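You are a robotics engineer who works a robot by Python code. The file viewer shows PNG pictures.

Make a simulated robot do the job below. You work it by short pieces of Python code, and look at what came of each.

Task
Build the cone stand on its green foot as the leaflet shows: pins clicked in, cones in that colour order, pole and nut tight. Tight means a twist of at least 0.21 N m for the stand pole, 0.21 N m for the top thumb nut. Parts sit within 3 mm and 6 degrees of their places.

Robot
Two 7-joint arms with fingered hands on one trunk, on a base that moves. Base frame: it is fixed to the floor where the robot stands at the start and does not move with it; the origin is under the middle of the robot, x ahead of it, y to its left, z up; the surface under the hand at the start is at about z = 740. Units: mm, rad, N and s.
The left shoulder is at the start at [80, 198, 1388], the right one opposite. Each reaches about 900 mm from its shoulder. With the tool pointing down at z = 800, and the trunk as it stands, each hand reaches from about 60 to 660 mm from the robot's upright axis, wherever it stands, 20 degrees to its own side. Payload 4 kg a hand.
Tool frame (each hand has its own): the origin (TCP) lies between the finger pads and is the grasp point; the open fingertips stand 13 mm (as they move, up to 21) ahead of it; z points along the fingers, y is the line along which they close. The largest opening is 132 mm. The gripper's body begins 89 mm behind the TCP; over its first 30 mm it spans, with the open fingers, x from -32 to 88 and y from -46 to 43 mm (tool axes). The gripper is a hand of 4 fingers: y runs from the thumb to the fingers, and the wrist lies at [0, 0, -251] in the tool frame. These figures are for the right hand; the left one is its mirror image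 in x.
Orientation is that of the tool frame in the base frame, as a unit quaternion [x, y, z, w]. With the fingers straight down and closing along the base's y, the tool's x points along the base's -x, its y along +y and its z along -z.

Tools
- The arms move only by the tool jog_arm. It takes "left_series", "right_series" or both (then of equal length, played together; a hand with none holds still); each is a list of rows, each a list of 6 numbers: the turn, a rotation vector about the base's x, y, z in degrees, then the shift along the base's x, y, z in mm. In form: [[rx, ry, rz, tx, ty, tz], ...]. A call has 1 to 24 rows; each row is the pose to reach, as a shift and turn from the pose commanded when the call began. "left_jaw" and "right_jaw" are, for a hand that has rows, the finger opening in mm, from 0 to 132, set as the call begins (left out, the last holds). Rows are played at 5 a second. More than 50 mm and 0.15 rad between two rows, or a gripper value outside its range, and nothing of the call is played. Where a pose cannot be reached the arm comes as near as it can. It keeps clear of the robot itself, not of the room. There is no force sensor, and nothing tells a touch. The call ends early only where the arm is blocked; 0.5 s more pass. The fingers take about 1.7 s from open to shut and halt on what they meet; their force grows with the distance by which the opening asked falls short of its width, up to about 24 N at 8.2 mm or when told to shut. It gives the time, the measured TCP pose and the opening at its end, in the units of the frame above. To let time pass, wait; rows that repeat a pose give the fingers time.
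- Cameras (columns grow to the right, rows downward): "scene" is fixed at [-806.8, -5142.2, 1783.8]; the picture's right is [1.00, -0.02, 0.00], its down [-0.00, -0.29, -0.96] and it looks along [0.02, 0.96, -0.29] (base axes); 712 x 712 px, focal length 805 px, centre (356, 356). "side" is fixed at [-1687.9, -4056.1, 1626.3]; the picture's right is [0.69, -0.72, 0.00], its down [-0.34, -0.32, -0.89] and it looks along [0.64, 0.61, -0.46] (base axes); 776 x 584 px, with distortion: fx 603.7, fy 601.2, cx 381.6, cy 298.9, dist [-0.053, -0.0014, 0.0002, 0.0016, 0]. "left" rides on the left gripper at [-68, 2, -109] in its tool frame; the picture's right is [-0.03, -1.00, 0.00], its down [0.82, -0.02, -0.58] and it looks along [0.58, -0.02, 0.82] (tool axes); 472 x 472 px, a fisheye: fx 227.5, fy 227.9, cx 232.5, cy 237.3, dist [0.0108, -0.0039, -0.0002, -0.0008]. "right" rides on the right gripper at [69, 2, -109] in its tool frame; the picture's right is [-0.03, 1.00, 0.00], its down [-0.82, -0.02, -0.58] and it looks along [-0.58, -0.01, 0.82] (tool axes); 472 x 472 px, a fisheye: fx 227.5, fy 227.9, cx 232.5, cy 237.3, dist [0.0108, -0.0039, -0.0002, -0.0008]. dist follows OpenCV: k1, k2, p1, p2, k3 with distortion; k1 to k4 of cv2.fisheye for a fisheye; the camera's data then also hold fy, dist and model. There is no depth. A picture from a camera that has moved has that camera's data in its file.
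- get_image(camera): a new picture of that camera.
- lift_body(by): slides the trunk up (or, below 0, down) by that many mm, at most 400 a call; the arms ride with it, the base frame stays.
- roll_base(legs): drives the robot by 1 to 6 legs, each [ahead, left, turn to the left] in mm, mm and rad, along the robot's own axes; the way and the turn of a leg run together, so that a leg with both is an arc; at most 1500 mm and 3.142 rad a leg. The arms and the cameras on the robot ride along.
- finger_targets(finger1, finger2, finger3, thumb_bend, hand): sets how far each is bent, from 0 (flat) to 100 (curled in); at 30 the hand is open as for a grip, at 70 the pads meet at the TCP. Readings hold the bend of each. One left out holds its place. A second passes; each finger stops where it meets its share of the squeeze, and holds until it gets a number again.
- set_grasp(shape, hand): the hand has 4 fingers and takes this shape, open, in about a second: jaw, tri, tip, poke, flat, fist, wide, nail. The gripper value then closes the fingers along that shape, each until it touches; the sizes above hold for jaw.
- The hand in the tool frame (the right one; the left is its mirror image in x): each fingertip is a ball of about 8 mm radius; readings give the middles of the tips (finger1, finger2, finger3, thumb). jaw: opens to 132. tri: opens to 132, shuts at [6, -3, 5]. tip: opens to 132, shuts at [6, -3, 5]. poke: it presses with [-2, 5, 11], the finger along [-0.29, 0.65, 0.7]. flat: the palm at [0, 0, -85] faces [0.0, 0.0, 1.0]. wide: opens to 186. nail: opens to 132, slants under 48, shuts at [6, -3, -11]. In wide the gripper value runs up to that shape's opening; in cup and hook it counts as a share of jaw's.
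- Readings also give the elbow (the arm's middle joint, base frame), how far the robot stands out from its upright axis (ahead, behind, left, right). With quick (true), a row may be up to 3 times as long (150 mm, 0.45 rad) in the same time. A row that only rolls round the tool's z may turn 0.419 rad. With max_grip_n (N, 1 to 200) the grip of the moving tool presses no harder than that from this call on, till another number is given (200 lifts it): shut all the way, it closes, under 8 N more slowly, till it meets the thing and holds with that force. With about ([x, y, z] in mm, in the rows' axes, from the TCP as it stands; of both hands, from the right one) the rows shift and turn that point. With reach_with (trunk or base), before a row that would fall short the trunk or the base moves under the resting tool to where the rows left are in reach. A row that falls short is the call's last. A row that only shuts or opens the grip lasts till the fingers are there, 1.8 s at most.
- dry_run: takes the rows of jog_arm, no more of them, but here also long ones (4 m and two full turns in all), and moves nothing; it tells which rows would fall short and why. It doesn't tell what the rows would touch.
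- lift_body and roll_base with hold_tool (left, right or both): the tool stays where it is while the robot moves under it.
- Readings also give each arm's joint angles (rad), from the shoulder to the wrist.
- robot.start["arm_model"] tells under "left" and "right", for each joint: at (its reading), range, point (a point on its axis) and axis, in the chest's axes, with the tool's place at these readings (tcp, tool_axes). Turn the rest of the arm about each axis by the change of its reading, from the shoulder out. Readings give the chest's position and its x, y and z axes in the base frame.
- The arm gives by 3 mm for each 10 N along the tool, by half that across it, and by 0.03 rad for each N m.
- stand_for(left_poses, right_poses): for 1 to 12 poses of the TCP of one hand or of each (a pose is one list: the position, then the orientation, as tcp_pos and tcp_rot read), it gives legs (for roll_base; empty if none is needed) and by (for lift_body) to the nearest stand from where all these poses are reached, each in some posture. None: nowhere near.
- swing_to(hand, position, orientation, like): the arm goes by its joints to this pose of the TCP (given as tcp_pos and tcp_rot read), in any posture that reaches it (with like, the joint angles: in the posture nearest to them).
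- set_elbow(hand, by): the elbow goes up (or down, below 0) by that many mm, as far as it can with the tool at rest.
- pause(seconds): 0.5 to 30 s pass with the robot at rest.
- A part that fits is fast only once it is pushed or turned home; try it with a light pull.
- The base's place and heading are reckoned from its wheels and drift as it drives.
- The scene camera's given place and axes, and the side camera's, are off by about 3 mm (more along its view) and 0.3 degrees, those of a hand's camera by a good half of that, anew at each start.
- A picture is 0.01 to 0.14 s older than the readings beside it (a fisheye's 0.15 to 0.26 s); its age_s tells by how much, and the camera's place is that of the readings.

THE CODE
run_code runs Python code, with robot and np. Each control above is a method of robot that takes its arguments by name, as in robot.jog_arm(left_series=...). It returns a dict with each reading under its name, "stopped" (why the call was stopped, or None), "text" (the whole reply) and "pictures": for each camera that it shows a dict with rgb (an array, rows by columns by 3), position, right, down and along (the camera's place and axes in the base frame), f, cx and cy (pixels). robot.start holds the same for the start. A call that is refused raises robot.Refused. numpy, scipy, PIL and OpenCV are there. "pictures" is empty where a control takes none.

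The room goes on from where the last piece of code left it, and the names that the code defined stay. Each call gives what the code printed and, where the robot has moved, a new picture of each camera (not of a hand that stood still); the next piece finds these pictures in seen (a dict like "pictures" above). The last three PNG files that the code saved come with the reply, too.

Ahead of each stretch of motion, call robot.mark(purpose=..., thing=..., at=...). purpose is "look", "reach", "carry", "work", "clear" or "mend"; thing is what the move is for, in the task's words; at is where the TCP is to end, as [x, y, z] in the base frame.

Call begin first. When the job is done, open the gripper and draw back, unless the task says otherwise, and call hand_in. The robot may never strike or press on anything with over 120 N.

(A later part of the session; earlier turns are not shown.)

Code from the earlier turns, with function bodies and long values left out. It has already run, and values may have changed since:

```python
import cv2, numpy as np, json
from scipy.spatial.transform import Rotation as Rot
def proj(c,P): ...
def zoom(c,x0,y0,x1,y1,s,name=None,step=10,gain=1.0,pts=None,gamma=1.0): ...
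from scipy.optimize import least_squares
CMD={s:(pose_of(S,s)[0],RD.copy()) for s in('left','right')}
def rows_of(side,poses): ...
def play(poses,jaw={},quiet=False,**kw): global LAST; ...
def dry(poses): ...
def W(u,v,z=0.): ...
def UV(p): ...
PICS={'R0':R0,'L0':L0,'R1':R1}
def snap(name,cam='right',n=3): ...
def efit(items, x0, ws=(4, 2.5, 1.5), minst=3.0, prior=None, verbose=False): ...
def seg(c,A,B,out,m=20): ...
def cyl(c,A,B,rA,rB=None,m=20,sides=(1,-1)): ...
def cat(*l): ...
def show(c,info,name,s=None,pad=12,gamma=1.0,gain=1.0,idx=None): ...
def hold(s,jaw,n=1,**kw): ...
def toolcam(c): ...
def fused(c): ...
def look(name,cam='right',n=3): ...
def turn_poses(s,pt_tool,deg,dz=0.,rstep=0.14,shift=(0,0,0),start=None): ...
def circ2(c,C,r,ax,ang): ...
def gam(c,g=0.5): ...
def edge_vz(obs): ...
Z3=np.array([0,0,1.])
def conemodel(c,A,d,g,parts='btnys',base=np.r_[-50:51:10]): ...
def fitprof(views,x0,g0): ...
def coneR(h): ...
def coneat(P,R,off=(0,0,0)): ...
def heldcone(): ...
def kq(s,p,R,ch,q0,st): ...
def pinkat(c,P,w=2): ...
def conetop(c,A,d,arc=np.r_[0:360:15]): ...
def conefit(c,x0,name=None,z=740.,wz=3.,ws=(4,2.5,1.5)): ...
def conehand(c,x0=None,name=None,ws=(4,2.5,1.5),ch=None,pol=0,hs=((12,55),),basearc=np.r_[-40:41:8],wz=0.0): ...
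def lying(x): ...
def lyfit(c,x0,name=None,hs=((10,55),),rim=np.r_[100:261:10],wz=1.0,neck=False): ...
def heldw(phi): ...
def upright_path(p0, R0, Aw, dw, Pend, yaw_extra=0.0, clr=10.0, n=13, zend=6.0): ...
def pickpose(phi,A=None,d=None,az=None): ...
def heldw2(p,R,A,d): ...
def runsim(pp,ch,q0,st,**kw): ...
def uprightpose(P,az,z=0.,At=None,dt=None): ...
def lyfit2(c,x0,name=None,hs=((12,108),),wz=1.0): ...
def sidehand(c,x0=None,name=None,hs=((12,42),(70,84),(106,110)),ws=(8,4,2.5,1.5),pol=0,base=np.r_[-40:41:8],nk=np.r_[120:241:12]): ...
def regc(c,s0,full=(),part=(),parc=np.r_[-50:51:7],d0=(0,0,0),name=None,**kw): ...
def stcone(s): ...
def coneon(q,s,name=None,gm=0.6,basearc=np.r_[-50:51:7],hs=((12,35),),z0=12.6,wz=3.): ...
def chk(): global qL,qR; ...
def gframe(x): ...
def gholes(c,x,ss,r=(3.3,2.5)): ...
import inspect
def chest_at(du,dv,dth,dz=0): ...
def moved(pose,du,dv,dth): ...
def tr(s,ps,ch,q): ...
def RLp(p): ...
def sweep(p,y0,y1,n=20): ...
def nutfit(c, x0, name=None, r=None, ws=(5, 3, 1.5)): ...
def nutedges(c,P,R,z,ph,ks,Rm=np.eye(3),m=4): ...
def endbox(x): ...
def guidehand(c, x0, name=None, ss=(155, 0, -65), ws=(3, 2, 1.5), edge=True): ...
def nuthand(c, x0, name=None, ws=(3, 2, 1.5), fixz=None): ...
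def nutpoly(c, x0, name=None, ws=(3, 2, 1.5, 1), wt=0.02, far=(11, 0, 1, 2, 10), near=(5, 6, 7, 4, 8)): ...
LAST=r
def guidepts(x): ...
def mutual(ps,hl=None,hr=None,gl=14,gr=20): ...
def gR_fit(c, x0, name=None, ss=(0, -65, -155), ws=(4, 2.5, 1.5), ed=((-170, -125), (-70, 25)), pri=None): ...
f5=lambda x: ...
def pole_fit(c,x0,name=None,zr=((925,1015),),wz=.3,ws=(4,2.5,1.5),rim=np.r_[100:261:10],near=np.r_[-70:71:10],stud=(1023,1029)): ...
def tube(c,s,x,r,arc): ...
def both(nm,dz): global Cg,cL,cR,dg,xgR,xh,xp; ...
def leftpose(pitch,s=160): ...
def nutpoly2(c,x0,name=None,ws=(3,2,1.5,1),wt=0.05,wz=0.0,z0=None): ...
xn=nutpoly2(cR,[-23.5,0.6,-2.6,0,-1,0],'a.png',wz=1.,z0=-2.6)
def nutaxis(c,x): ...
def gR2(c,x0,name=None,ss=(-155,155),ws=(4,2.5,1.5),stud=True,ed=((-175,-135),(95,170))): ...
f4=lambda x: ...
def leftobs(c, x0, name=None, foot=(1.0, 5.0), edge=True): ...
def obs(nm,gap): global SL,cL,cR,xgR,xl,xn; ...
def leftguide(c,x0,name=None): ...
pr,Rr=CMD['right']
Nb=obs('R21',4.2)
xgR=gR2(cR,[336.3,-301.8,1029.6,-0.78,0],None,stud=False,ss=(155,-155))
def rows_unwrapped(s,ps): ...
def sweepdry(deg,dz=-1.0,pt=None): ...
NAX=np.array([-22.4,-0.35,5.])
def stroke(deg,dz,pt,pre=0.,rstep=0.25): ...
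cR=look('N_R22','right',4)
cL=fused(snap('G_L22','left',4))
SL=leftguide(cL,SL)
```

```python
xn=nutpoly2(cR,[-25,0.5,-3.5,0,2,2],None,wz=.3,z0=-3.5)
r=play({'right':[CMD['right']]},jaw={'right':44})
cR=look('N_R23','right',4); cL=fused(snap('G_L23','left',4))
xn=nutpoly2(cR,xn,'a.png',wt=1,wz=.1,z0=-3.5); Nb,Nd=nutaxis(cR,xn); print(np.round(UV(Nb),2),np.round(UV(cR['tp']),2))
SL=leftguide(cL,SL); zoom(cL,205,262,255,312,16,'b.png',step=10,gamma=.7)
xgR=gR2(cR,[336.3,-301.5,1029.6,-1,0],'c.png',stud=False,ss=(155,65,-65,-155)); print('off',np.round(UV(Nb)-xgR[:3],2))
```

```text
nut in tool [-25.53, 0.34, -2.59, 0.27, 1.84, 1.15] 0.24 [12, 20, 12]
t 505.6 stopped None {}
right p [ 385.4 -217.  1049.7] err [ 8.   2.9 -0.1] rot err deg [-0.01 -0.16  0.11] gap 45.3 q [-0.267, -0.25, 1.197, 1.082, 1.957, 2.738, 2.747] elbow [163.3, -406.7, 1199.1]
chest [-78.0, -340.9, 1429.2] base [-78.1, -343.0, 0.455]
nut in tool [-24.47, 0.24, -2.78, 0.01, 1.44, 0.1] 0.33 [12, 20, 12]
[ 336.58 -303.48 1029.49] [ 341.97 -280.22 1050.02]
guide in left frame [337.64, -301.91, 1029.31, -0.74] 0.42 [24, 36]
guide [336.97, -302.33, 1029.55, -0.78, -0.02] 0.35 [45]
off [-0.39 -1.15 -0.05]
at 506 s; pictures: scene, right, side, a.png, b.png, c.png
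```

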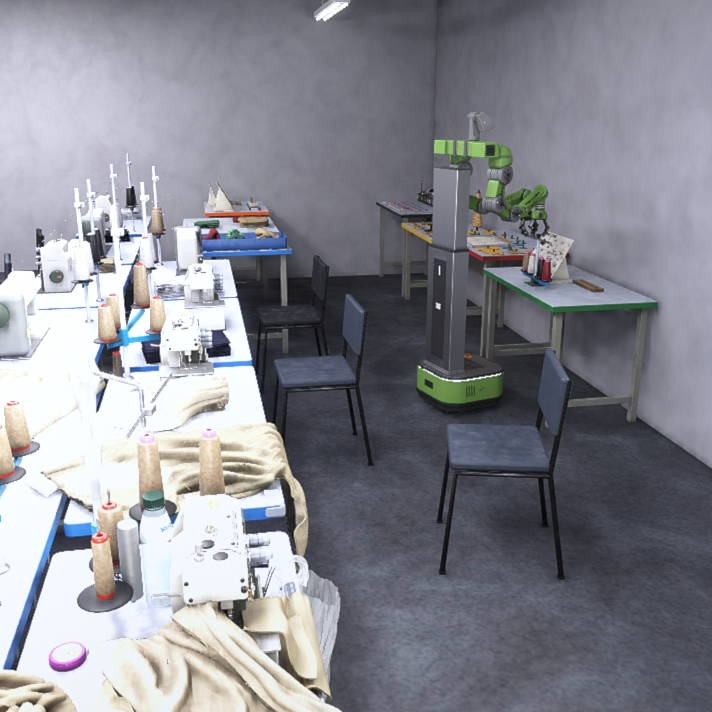

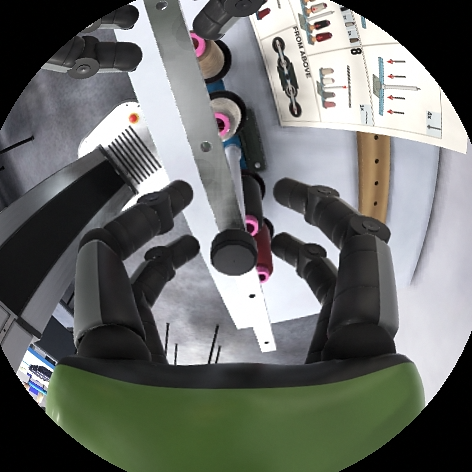

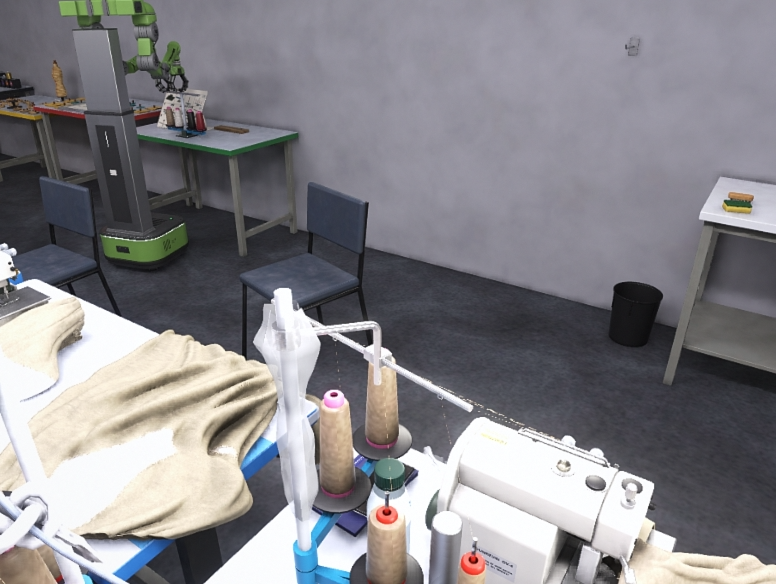

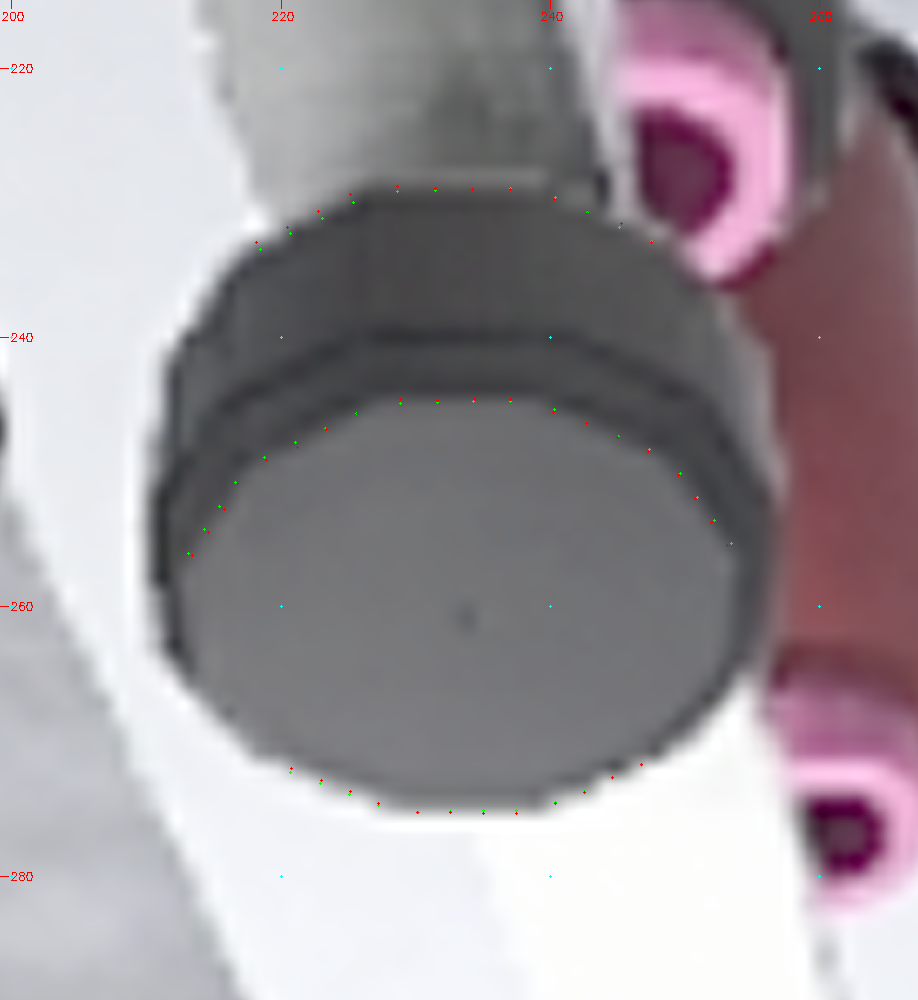

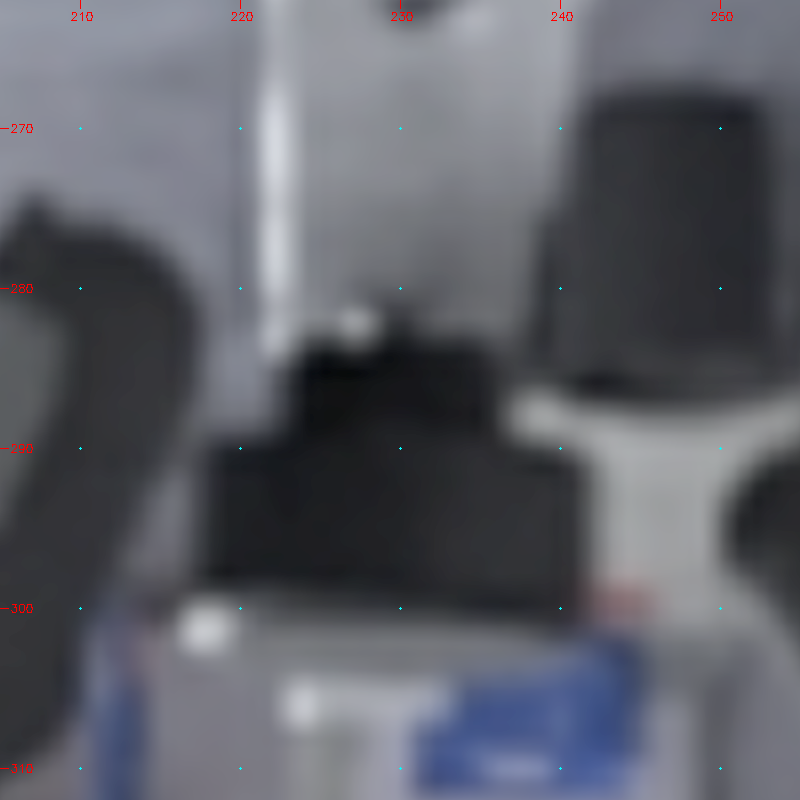

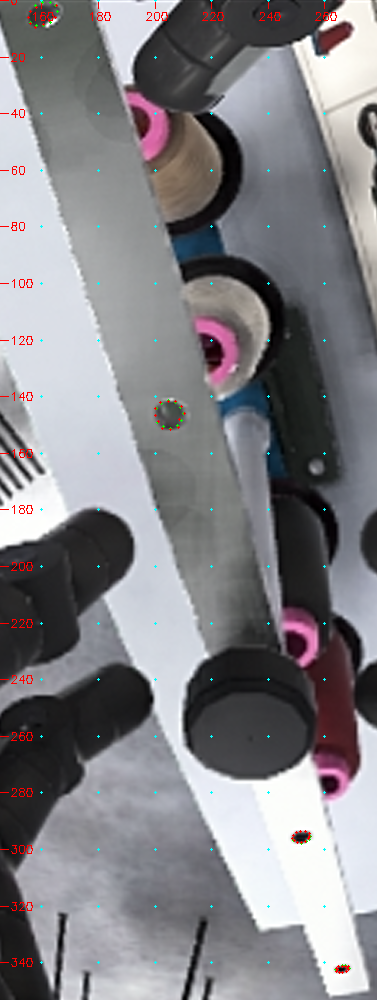

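```python
def nuttop(c,name=None,ss=(155,65,-65,-155),x0=None,h0=25.):
    # height of the nut's top over the guide bar, with the nut on the bar's centre
    xg=gR2(c,x0 or [336.8,-302,1029.5,-0.8,0],None,stud=False,ss=ss)
    P=c['tR'].T@(W(*xg[:3])+[0,0,h0]-c['tp']); x=nutpoly2(c,[*P,0,0,0],name,wt=.3,wz=.3)
    m=proj(toolcam(c),x[:3]); s=least_squares(lambda h:proj(c,W(*xg[:3])+[0,0,h[0]])-m,[h0]); print('NUT TOP over guide',round(s.x[0],2),'res',np.round(s.fun,2),'guide yaw',round(xg[3],2),'phase',round(x[5],1)); return s.x[0]
def leftgap2(c,h0):
    global SL
    SL=leftguide(c,[SL[0],-301.6,SL[2],SL[3]]); 
    it=[(c,lambda x:circ2(c,W(x[0],SL[1],SL[2]+x[1]),8.3,Z3,np.r_[-65:-20:8,25:66:8]),None,1),(c,lambda x:cyl(c,W(x[0],SL[1],SL[2]+x[1]+1.5),W(x[0],SL[1],SL[2]+x[1]+4),8.3,m=3),None,1)]
    x,i=efit(it,[SL[0],h0],ws=(2,1.5)); print('LEFT gap',round(x[1],2),'du',round(x[0]-SL[0],2),i['n']); return x[1]
h1=nuttop(cR); g1=leftgap2(cL,3.4)
p21,R21=PICS['N_R21']['cmd']; START=(p21+R21@[-4.5,0,0]+[0,0,-0.6],R21)
NAX=np.array([-18.0,-0.35,5.])
def windback(target,deg=300):
    ps=turn_poses('right',NAX,deg,rstep=0.27); e=target[0]-ps[-1][0]; n=len(ps)
    ps=[(p+e*(k+1)/n,R) for k,(p,R) in enumerate(ps)]; print('shift',np.round(UV(e),1),np.round(np.degrees(Rot.from_matrix(ps[-1][1]@target[1].T).magnitude()),2))
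    t=robot.dry_run(right_series=rows_unwrapped('right',ps))['text']
    if not t.startswith('every'): print(t); return None
    return play({'right':ps},quick=True)
# axis of the nut as it now stands in the tool is 4.5 mm farther out; the first rows turn about that
ps=turn_poses('right',np.array([-22.6,-0.35,5.]),300,rstep=0.27); e=START[0]-ps[-1][0]; n=len(ps); print(np.round(UV(e),1))
Rend=ps[-1][1]; et=Rend.T@e
ps=[(p+R@et*(k+1)/n,R) for k,(p,R) in enumerate(ps)]
t=robot.dry_run(right_series=rows_unwrapped('right',ps))['text']; print(t[:30])
if t.startswith('every'):
    r=play({'right':ps},quick=True)
    cR=look('N_R24','right',3); cL=fused(snap('G_L24','left',3)); xn=nutpoly2(cR,[-18.7,0.5,-3.5,0,0,0],'a.png',wt=.5,wz=1,z0=-3.7)
```

```text
guide [336.97, -302.32, 1029.55, -0.77, -0.03] 0.35 [45]
nut in tool [-24.18, 0.23, -3.16, 0.14, 1.89, 0.1] 0.26 [12, 20, 12]
NUT TOP over guide 25.37 res [ 0.27 -0.  ] guide yaw -0.77 phase 0.1
guide in left frame [337.66, -301.74, 1029.41, -0.72] 0.39 [23, 36]
LEFT gap 3.51 du -0.23 [12, 6]
[-4.5 -1.1  1.2]
every row is in reach
right fi
t 511.1 stopped None {}
right p [ 399.9 -230.  1050.9] err [ 8.1  4.7 -0. ] rot err deg [-0.31 -0.19  0.49] gap 45.0 q [-0.22, -0.37, 1.529, 0.74, 2.197, 2.438, -2.297] elbow [162.5, -419.4, 1240.5]
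chest [-78.0, -341.0, 1429.4] base [-78.0, -342.9, 0.455]
nut in tool [-18.36, 0.91, -3.61, 0.45, 2.52, -0.09] 0.37 [9, 18, 12]
at 512 s; pictures: scene, right, side, a.png
```

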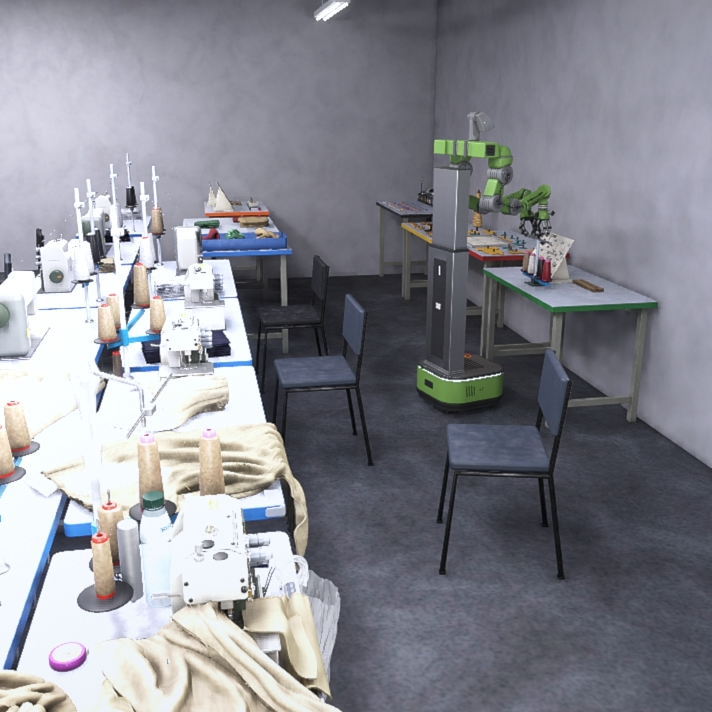

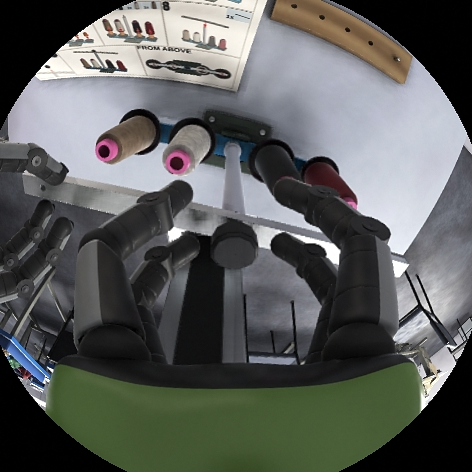

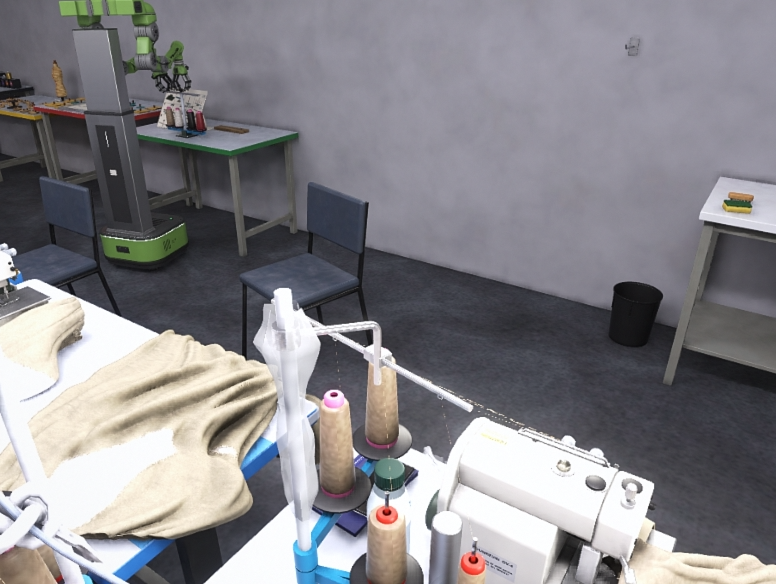

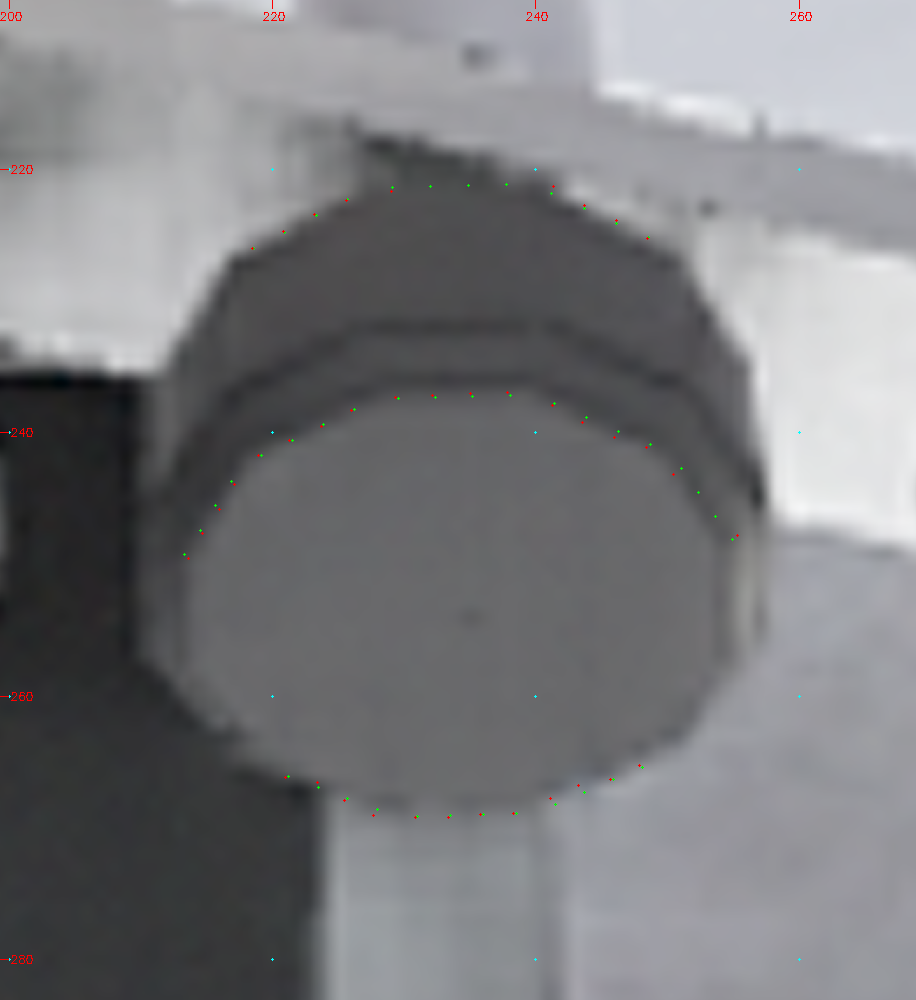

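```python
def cycle(nm,dz,g0,h0,deg=-300,pre=0.):
    global cR,cL,xn
    hold('right',0,quiet=True)
    r=stroke(deg,dz,NAX,pre=pre)
    if r is None or r['stopped']: return
    c=fused(snap('N_'+nm+'a','right',3)); xa=nutpoly2(c,[-19,0.5,-3.5,0,1.5,0],None,wt=.5,wz=1,z0=-3.7); print(LAST['right_fingertips'])
    r=play({'right':[CMD['right']]},jaw={'right':42},quiet=True)
    cR=fused(snap('N_'+nm,'right',4)); cL=fused(snap('G_'+nm,'left',4))
    h=nuttop(cR,'a.png',h0=h0); g=leftgap2(cL,g0); zoom(cL,205,262,255,312,14,'b.png',step=10,gamma=.7); return h,g
out=cycle('R25',-0.85,2.7,24.5,pre=-0.2)
```

```text
tips [[17.9, 4.9, 4.8], [-17.8, 17.5, 3.6], [-18.2, -18.7, 4.9], [18.7, -4.5, 4.0]] bend [71.0, 64.0, 64.0, 71.0]
t 521.5 stopped None {}
right p [ 385.6 -218.8 1049.9] err [8.6 5.5 0. ] rot err deg [-0.08  0.08  0.27] gap 5.9 q [-0.26, -0.251, 1.182, 1.105, 1.936, 2.765, 2.716] elbow [166.3, -412.1, 1197.5]
chest [-77.8, -342.9, 1431.4] base [-78.0, -342.9, 0.455]
nut in tool [-19.56, 0.75, -2.83, 0.01, 1.79, -2.1] 0.32 [12, 20, 12]
[[17.9, 4.9, 4.8], [-17.8, 17.5, 3.6], [-17.6, -18.7, 4.5], [18.7, -4.5, 4.0]]
guide [336.8, -301.46, 1029.62, -0.72, 0.08] 0.32 [42]
nut in tool [-20.95, 0.35, -2.02, 0.08, 2.1, -1.72] 0.28 [12, 20, 12]
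NUT TOP over guide 24.42 res [ 0.3 -0. ] guide yaw -0.72 phase -1.7
guide in left frame [337.43, -301.6, 1029.85, -0.7] 0.45 [24, 37]
LEFT gap 2.29 du -0.46 [12, 6]
at 523 s; pictures: scene, right, side, a.png, b.png
```

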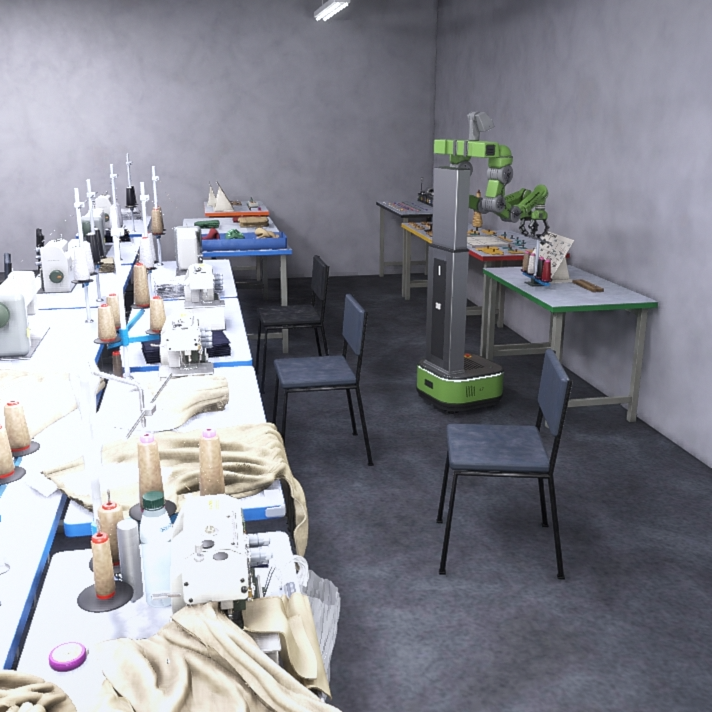

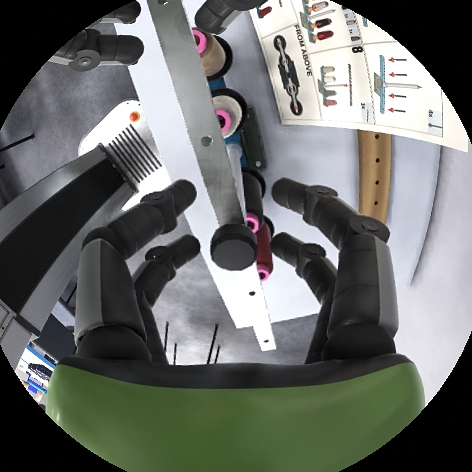

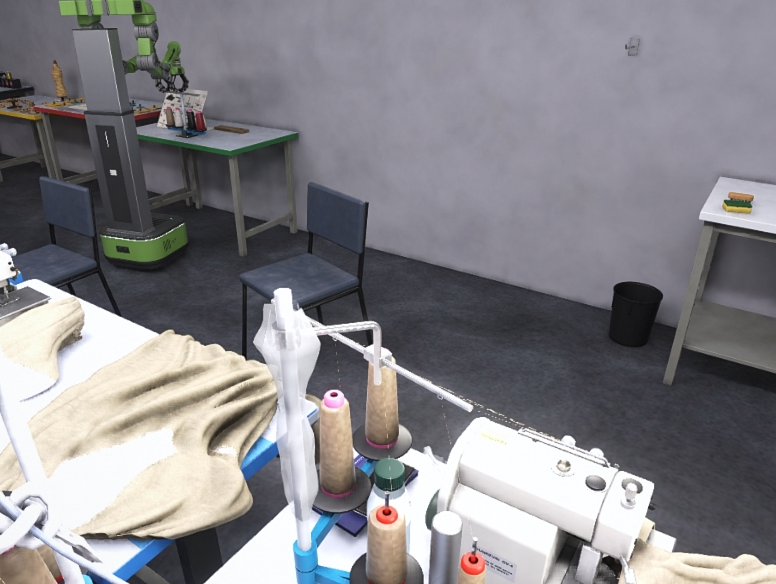

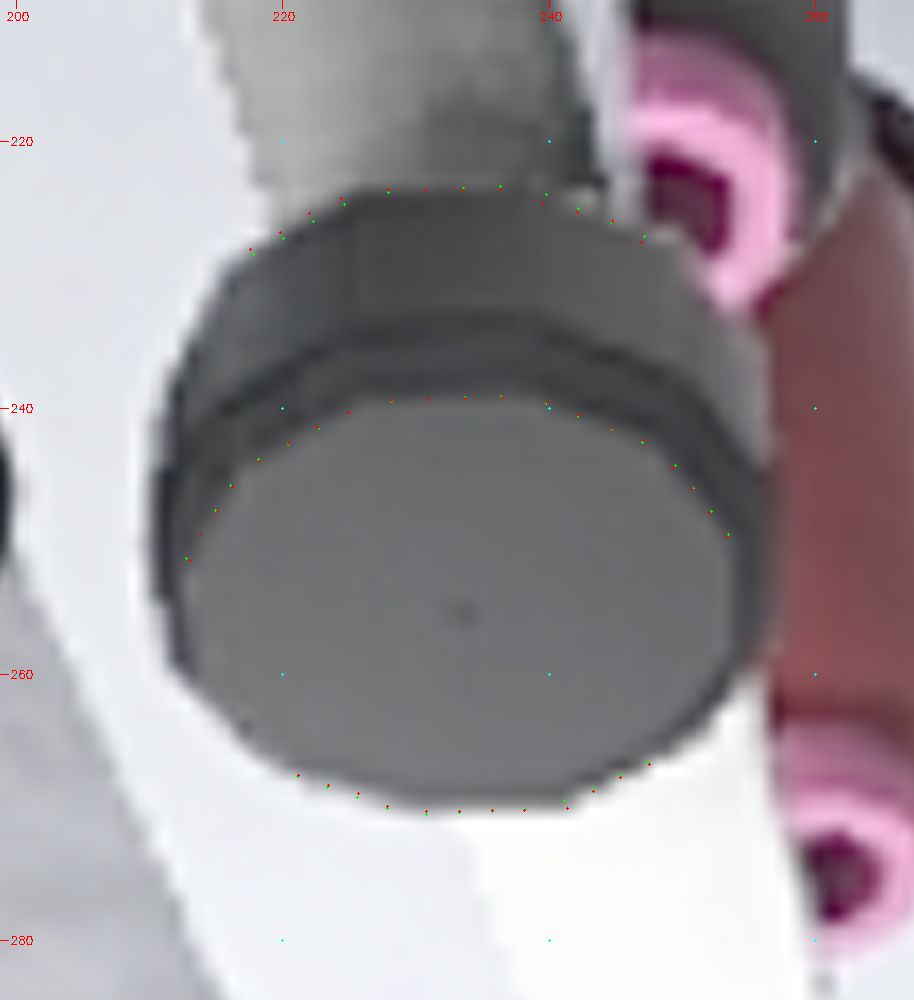

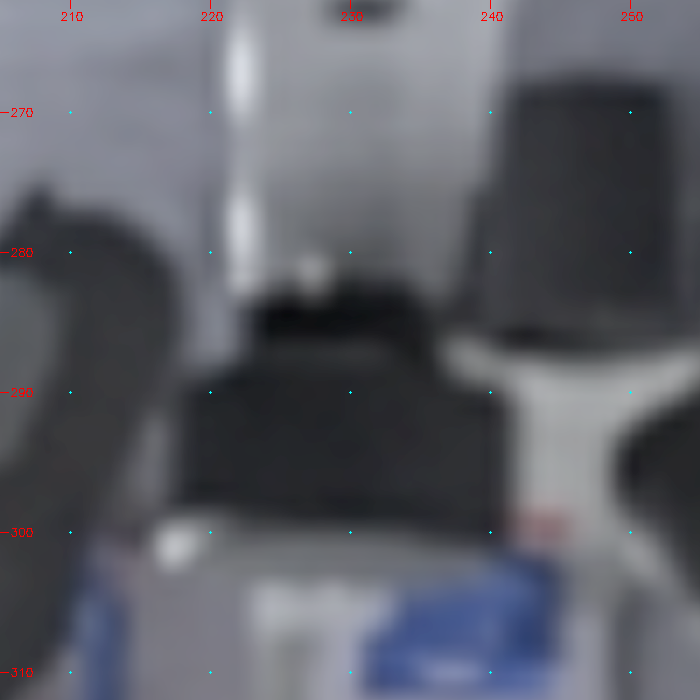

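```python
START=(PICS['N_R24']['cmd'][0]+[0,0,-1.0],PICS['N_R24']['cmd'][1])
r=windback(START)
c=fused(snap('N_R26','right',2)); xn=nutpoly2(c,[-18.7,0.5,-3.5,0,2,0],None,wt=.5,wz=1,z0=-3.5)
if r and not r['stopped'] and abs(xn[0]+18.6)<2.2 and abs(xn[1]-0.8)<2.2: out=cycle('R27',-0.95,1.4,23.4)
```

```text
shift [0. 0. 0.] 0.0
t 527.3 stopped None {}
right p [ 400.1 -230.2 1049.1] err [ 8.3  4.5 -0.8] rot err deg [ 0.03 -0.11  0.46] gap 42.7 q [-0.218, -0.391, 1.59, 0.672, 2.243, 2.382, -2.258] elbow [160.3, -420.6, 1245.0]
chest [-76.8, -342.2, 1429.0] base [-78.1, -342.9, 0.455]
nut in tool [-18.9, 0.69, -3.51, -0.03, 2.72, -6.22] 0.34 [10, 19, 12]
tips [[17.8, 7.1, 4.9], [-18.0, 18.4, 3.9], [-18.2, -18.8, 3.4], [18.0, -4.0, 3.6]] bend [71.0, 64.0, 64.0, 70.0]
t 537.2 stopped None {}
right p [ 385.8 -221.2 1049.5] err [8.8 3.1 0.5] rot err deg [0.09 0.24 0.11] gap 5.6 q [-0.257, -0.25, 1.178, 1.112, 1.93, 2.773, 2.707] elbow [164.6, -414.8, 1194.0]
chest [-77.9, -341.6, 1430.3] base [-78.1, -342.9, 0.455]
nut in tool [-19.6, 0.41, -2.92, -0.0, 1.88, 0.2] 0.3 [10, 20, 12]
[[17.8, 7.1, 4.9], [-18.0, 18.4, 3.9], [-18.2, -18.8, 3.4], [18.0, -4.0, 3.6]]
guide [337.01, -302.51, 1029.62, -0.66, 0.01] 0.25 [40]
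nut in tool [-19.34, -0.35, -1.88, 0.08, 2.2, 0.38] 0.29 [12, 20, 12]
NUT TOP over guide 23.47 res [ 0.54 -0.  ] guide yaw -0.66 phase 0.4
guide in left frame [337.49, -301.53, 1029.54, -0.7] 0.46 [24, 37]
LEFT gap 1.8 du -0.43 [12, 6]
at 538 s; pictures: scene, side, a.png, b.png
```

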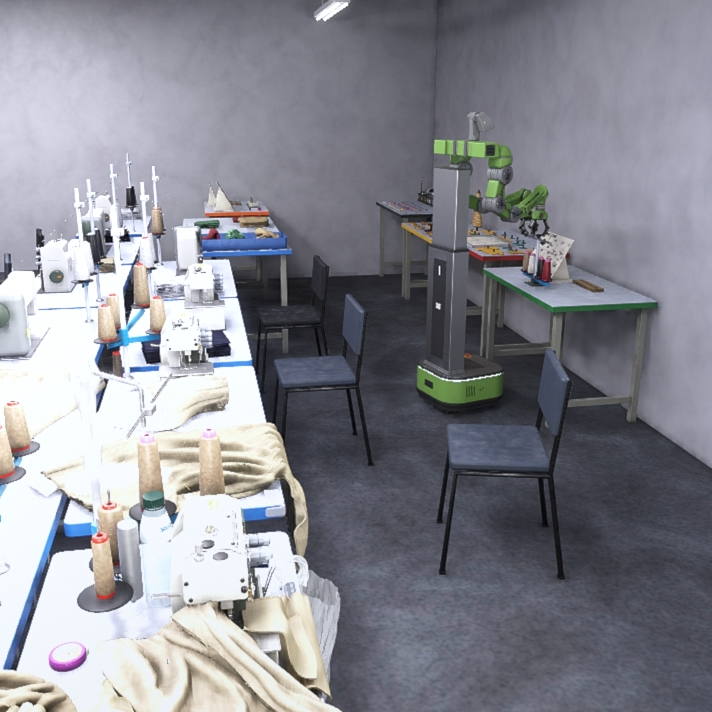

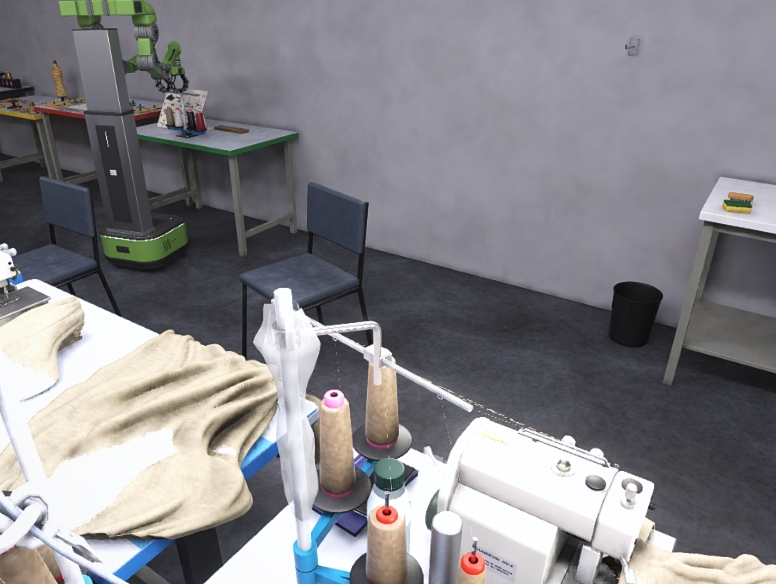

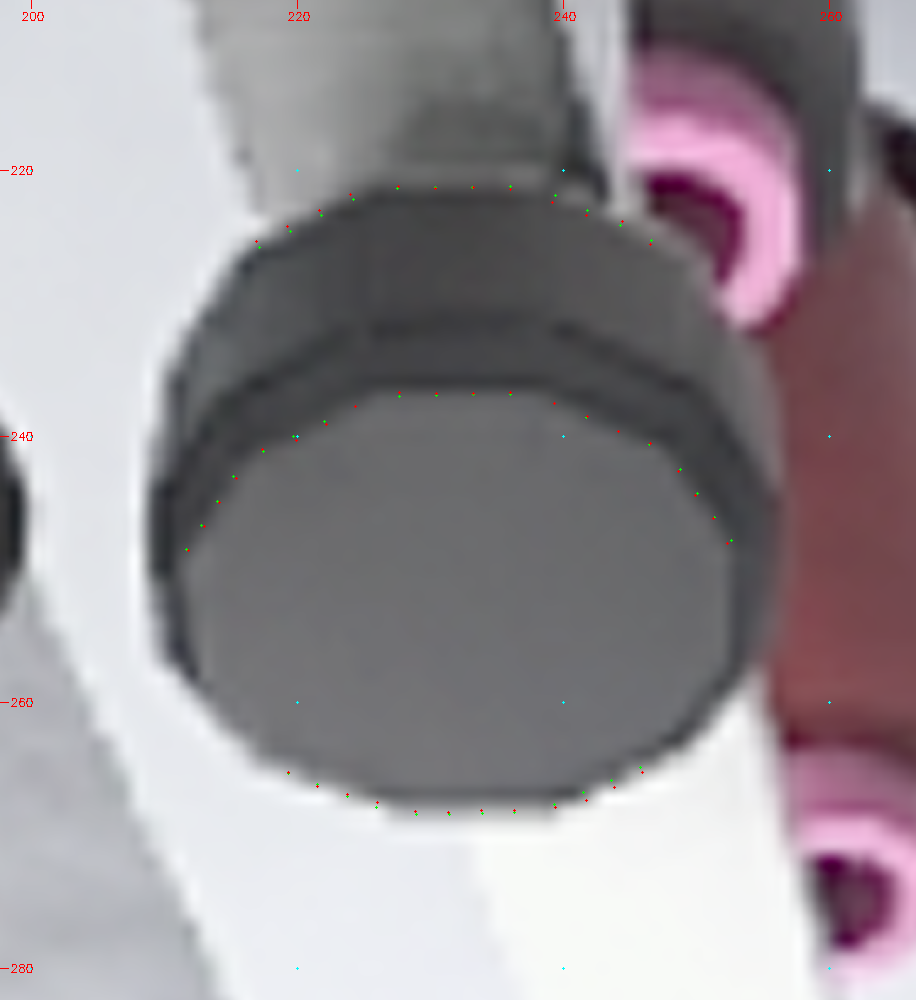

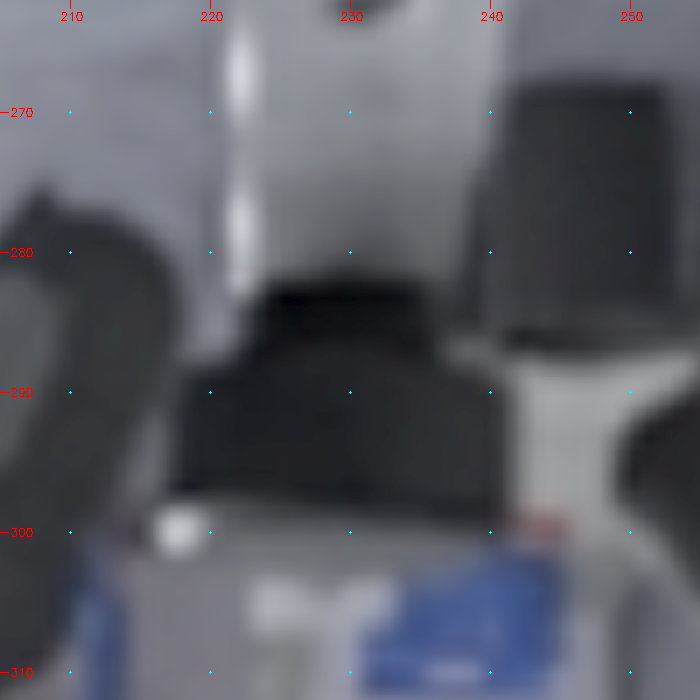

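```python
START=(START[0]+[0,0,-1.0],START[1])
r=windback(START)
c=fused(snap('N_R28','right',2)); xn=nutpoly2(c,[-18.7,0.5,-3.5,0,2,0],None,wt=.5,wz=1,z0=-3.5)
if r and not r['stopped'] and abs(xn[0]+18.6)<2.2 and abs(xn[1]-0.8)<2.2: out=cycle('R29',-0.95,0.7,22.5)
```

```text
shift [ 0.  0. -0.] 0.0
t 543.1 stopped None {}
right p [ 399.5 -231.1 1048.7] err [ 7.7  3.6 -0.2] rot err deg [-0.06 -0.25  0.49] gap 41.8 q [-0.22, -0.374, 1.517, 0.75, 2.208, 2.426, -2.288] elbow [161.1, -418.7, 1238.2]
chest [-77.2, -342.1, 1431.1] base [-78.1, -342.9, 0.455]
nut in tool [-19.42, 0.83, -3.66, 0.25, 2.84, -3.74] 0.36 [9, 19, 11]
tips [[18.2, 5.5, 3.8], [-18.2, 18.4, 4.3], [-17.5, -20.3, 5.0], [18.4, -3.9, 3.7]] bend [71.0, 64.0, 63.0, 72.0]
t 553.3 stopped None {}
right p [ 385.6 -220.8 1047.5] err [ 8.6  3.5 -0.5] rot err deg [0.17 0.16 0.03] gap 7.2 q [-0.257, -0.246, 1.162, 1.124, 1.93, 2.772, 2.709] elbow [165.3, -412.1, 1193.4]
chest [-77.4, -341.7, 1431.0] base [-78.1, -342.9, 0.455]
nut in tool [-19.11, 0.73, -3.61, -0.3, 2.21, -10.17] 0.31 [11, 20, 12]
[[18.2, 5.5, 3.8], [-18.2, 18.4, 4.3], [-17.5, -20.3, 5.0], [18.4, -3.9, 3.7]]
guide [336.73, -302.03, 1028.72, -0.83, 0.1] 0.26 [38]
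nut in tool [-19.03, -0.03, -2.59, -0.09, 2.15, -9.01] 0.26 [12, 20, 12]
NUT TOP over guide 22.66 res [ 0.22 -0.  ] guide yaw -0.83 phase -9.0
guide in left frame [337.58, -301.49, 1029.54, -0.68] 0.48 [24, 36]
LEFT gap 0.76 du -0.05 [12, 3]
at 555 s; pictures: scene, side, a.png, b.png
```

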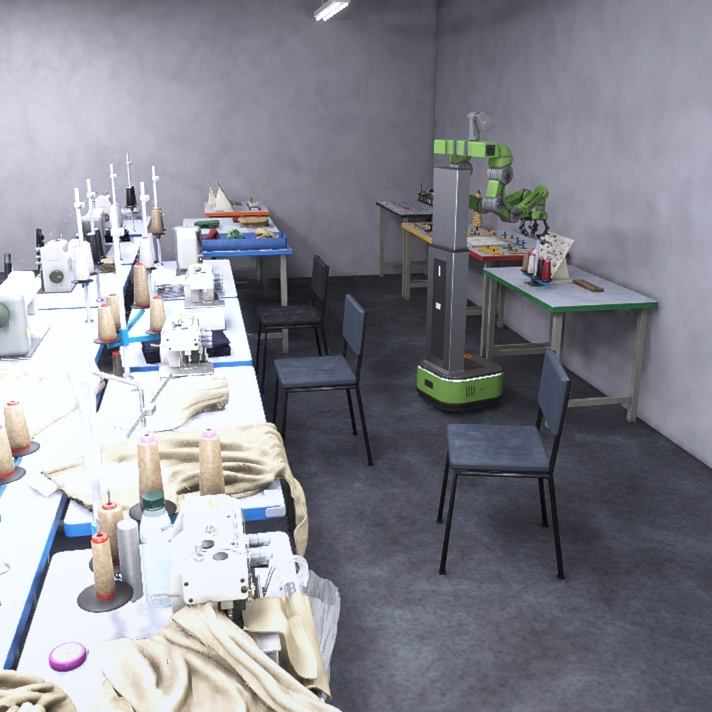

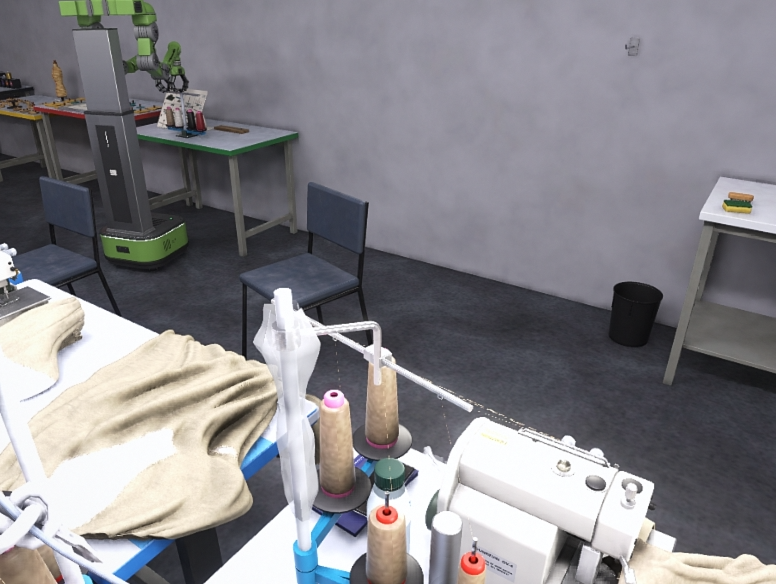

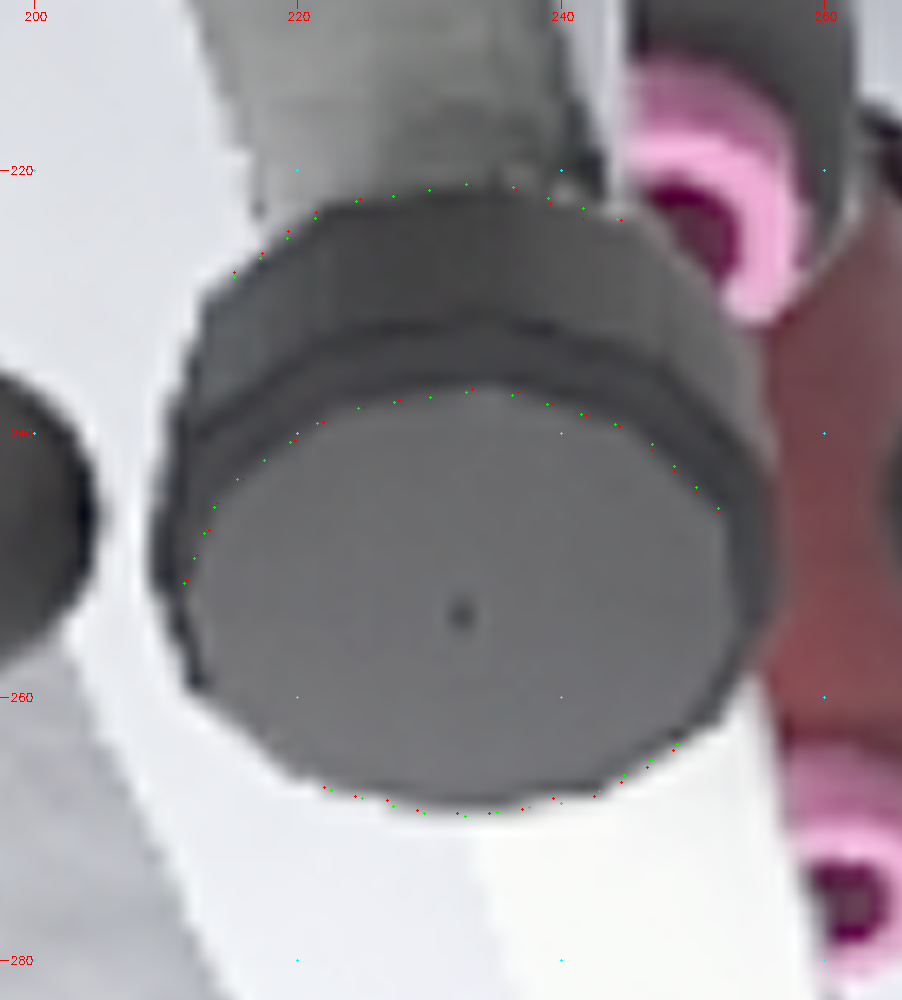

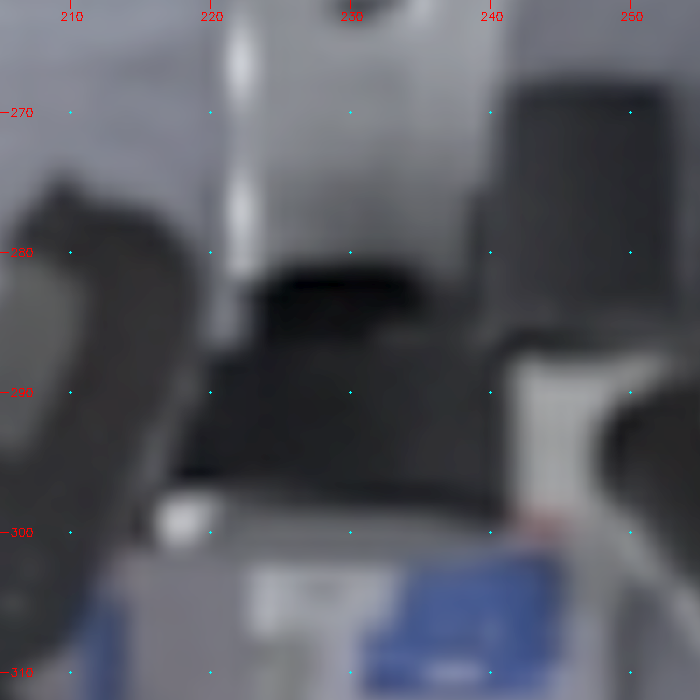

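```python
START=(START[0]+[0,0,-0.9]+START[1]@[-0.4,0,0],START[1])
r=windback(START)
c=fused(snap('N_R30','right',2)); xn=nutpoly2(c,[-18.7,0.5,-3.5,0,2,-10],None,wt=.5,wz=1,z0=-3.5)
def phase(nm,show_=None):
    global cR,cL,SL,xn
    cR=fused(snap('N_'+nm,'right',3)); cL=fused(snap('G_'+nm,'left',3)); best=None
    for ph in(-12,-6,0,6,12):
        g=gam(toolcam(cR),.55)
        def E(x,R,h,ks,m=4):
            Q=Rot.from_euler('xy',[0,2.0],degrees=True).as_matrix(); P=np.array(x[:3])+h*Q[:,2]; out=[]
            for k in ks:
                a=np.radians(x[3]+30*(k-6)); e=lambda t:Q@[np.cos(t),np.sin(t),0]; A=P+R*e(a-np.pi/12); B=P+R*e(a+np.pi/12); out.append(seg(g,A+(B-A)*.1,B+(A-B)*.1,e(a),m))
            return cat(*out)
        it=[(g,lambda x:E(x,14.55,14.3,(5,6,7),6),None,1),(g,lambda x:E(x,13.23,0,(4,5,6,7,8),6),None,0),(g,lambda x:E(x,13.23,0,(11,0,1),6),None,0)]
        x,i=efit(it,[*xn[:3],ph],ws=(3,1.5,1),minst=1.5,prior=lambda x:[.3*(x[2]+3.3)])
        if best is None or i['rms']<best[1]['rms']: best=(x,i)
    x,i=best; xn=np.r_[x[:3],0,2,x[3]]
    SL=leftguide(cL,[SL[0],-301.6,SL[2],SL[3]])
    yaw=np.degrees(Rot.from_matrix(cR['tR']@CMD['right'][1].T).as_rotvec())[2]
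    print(nm,'nut',np.round(x,2),'rms',round(i['rms'],2),'hand yaw err',round(yaw,2),'tips',LAST['right_fingertips'][1:3],'j7',LAST['right_joint angles'][6])
    if show_: show(g,i,show_,pad=16)
    return x
if r and not r['stopped'] and abs(xn[0]+18.6)<2.2 and abs(xn[1]-0.8)<2.2:
    hold('right',0,quiet=True); phase('R31')
    r=stroke(-135,-0.4,NAX); phase('R32','a.png')
```

```text
shift [-0.4 -0.1  0. ] 0.0
t 559.9 stopped None {}
right p [ 399.4 -231.  1048. ] err [ 8.   3.8 -0. ] rot err deg [0.   0.   0.46] gap 41.8 q [-0.218, -0.372, 1.511, 0.761, 2.206, 2.433, -2.295] elbow [162.2, -419.6, 1235.5]
chest [-77.2, -342.0, 1430.7] base [-78.1, -342.9, 0.455]
nut in tool [-18.53, 0.99, -3.54, 0.14, 2.85, -10.76] 0.35 [11, 20, 12]
tips [[17.9, 6.0, 4.6], [-18.0, 17.8, 5.7], [-17.6, -19.6, 4.3], [19.6, -4.0, 3.6]] bend [71.0, 64.0, 64.0, 71.0]
guide in left frame [337.89, -301.83, 1029.41, -0.54] 0.57 [24, 32]
R31 nut [-18.91   1.13  -3.68  -9.58] rms 0.27 hand yaw err 0.28 tips [[-18.0, 17.8, 5.7], [-17.6, -19.6, 4.3]] j7 -2.29
t 567.6 stopped None {}
right p [ 378.4 -254.9 1046.7] err [ 9.5  4.4 -0.9] rot err deg [-0.23  0.12  0.36] gap 6.2 q [-0.204, -0.457, 1.384, 1.061, 2.047, 2.632, -0.105] elbow [141.5, -437.2, 1208.3]
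chest [-76.8, -342.6, 1431.2] base [-78.0, -342.9, 0.455]
guide in left frame [337.16, -301.41, 1029.67, -0.77] 0.39 [24, 33]
R32 nut [-19.08   1.58  -3.34  -9.11] rms 0.3 hand yaw err 0.37 tips [[-17.9, 18.1, 4.1], [-17.6, -19.6, 4.3]] j7 -0.105
at 569 s; pictures: scene, right, side, a.png
```

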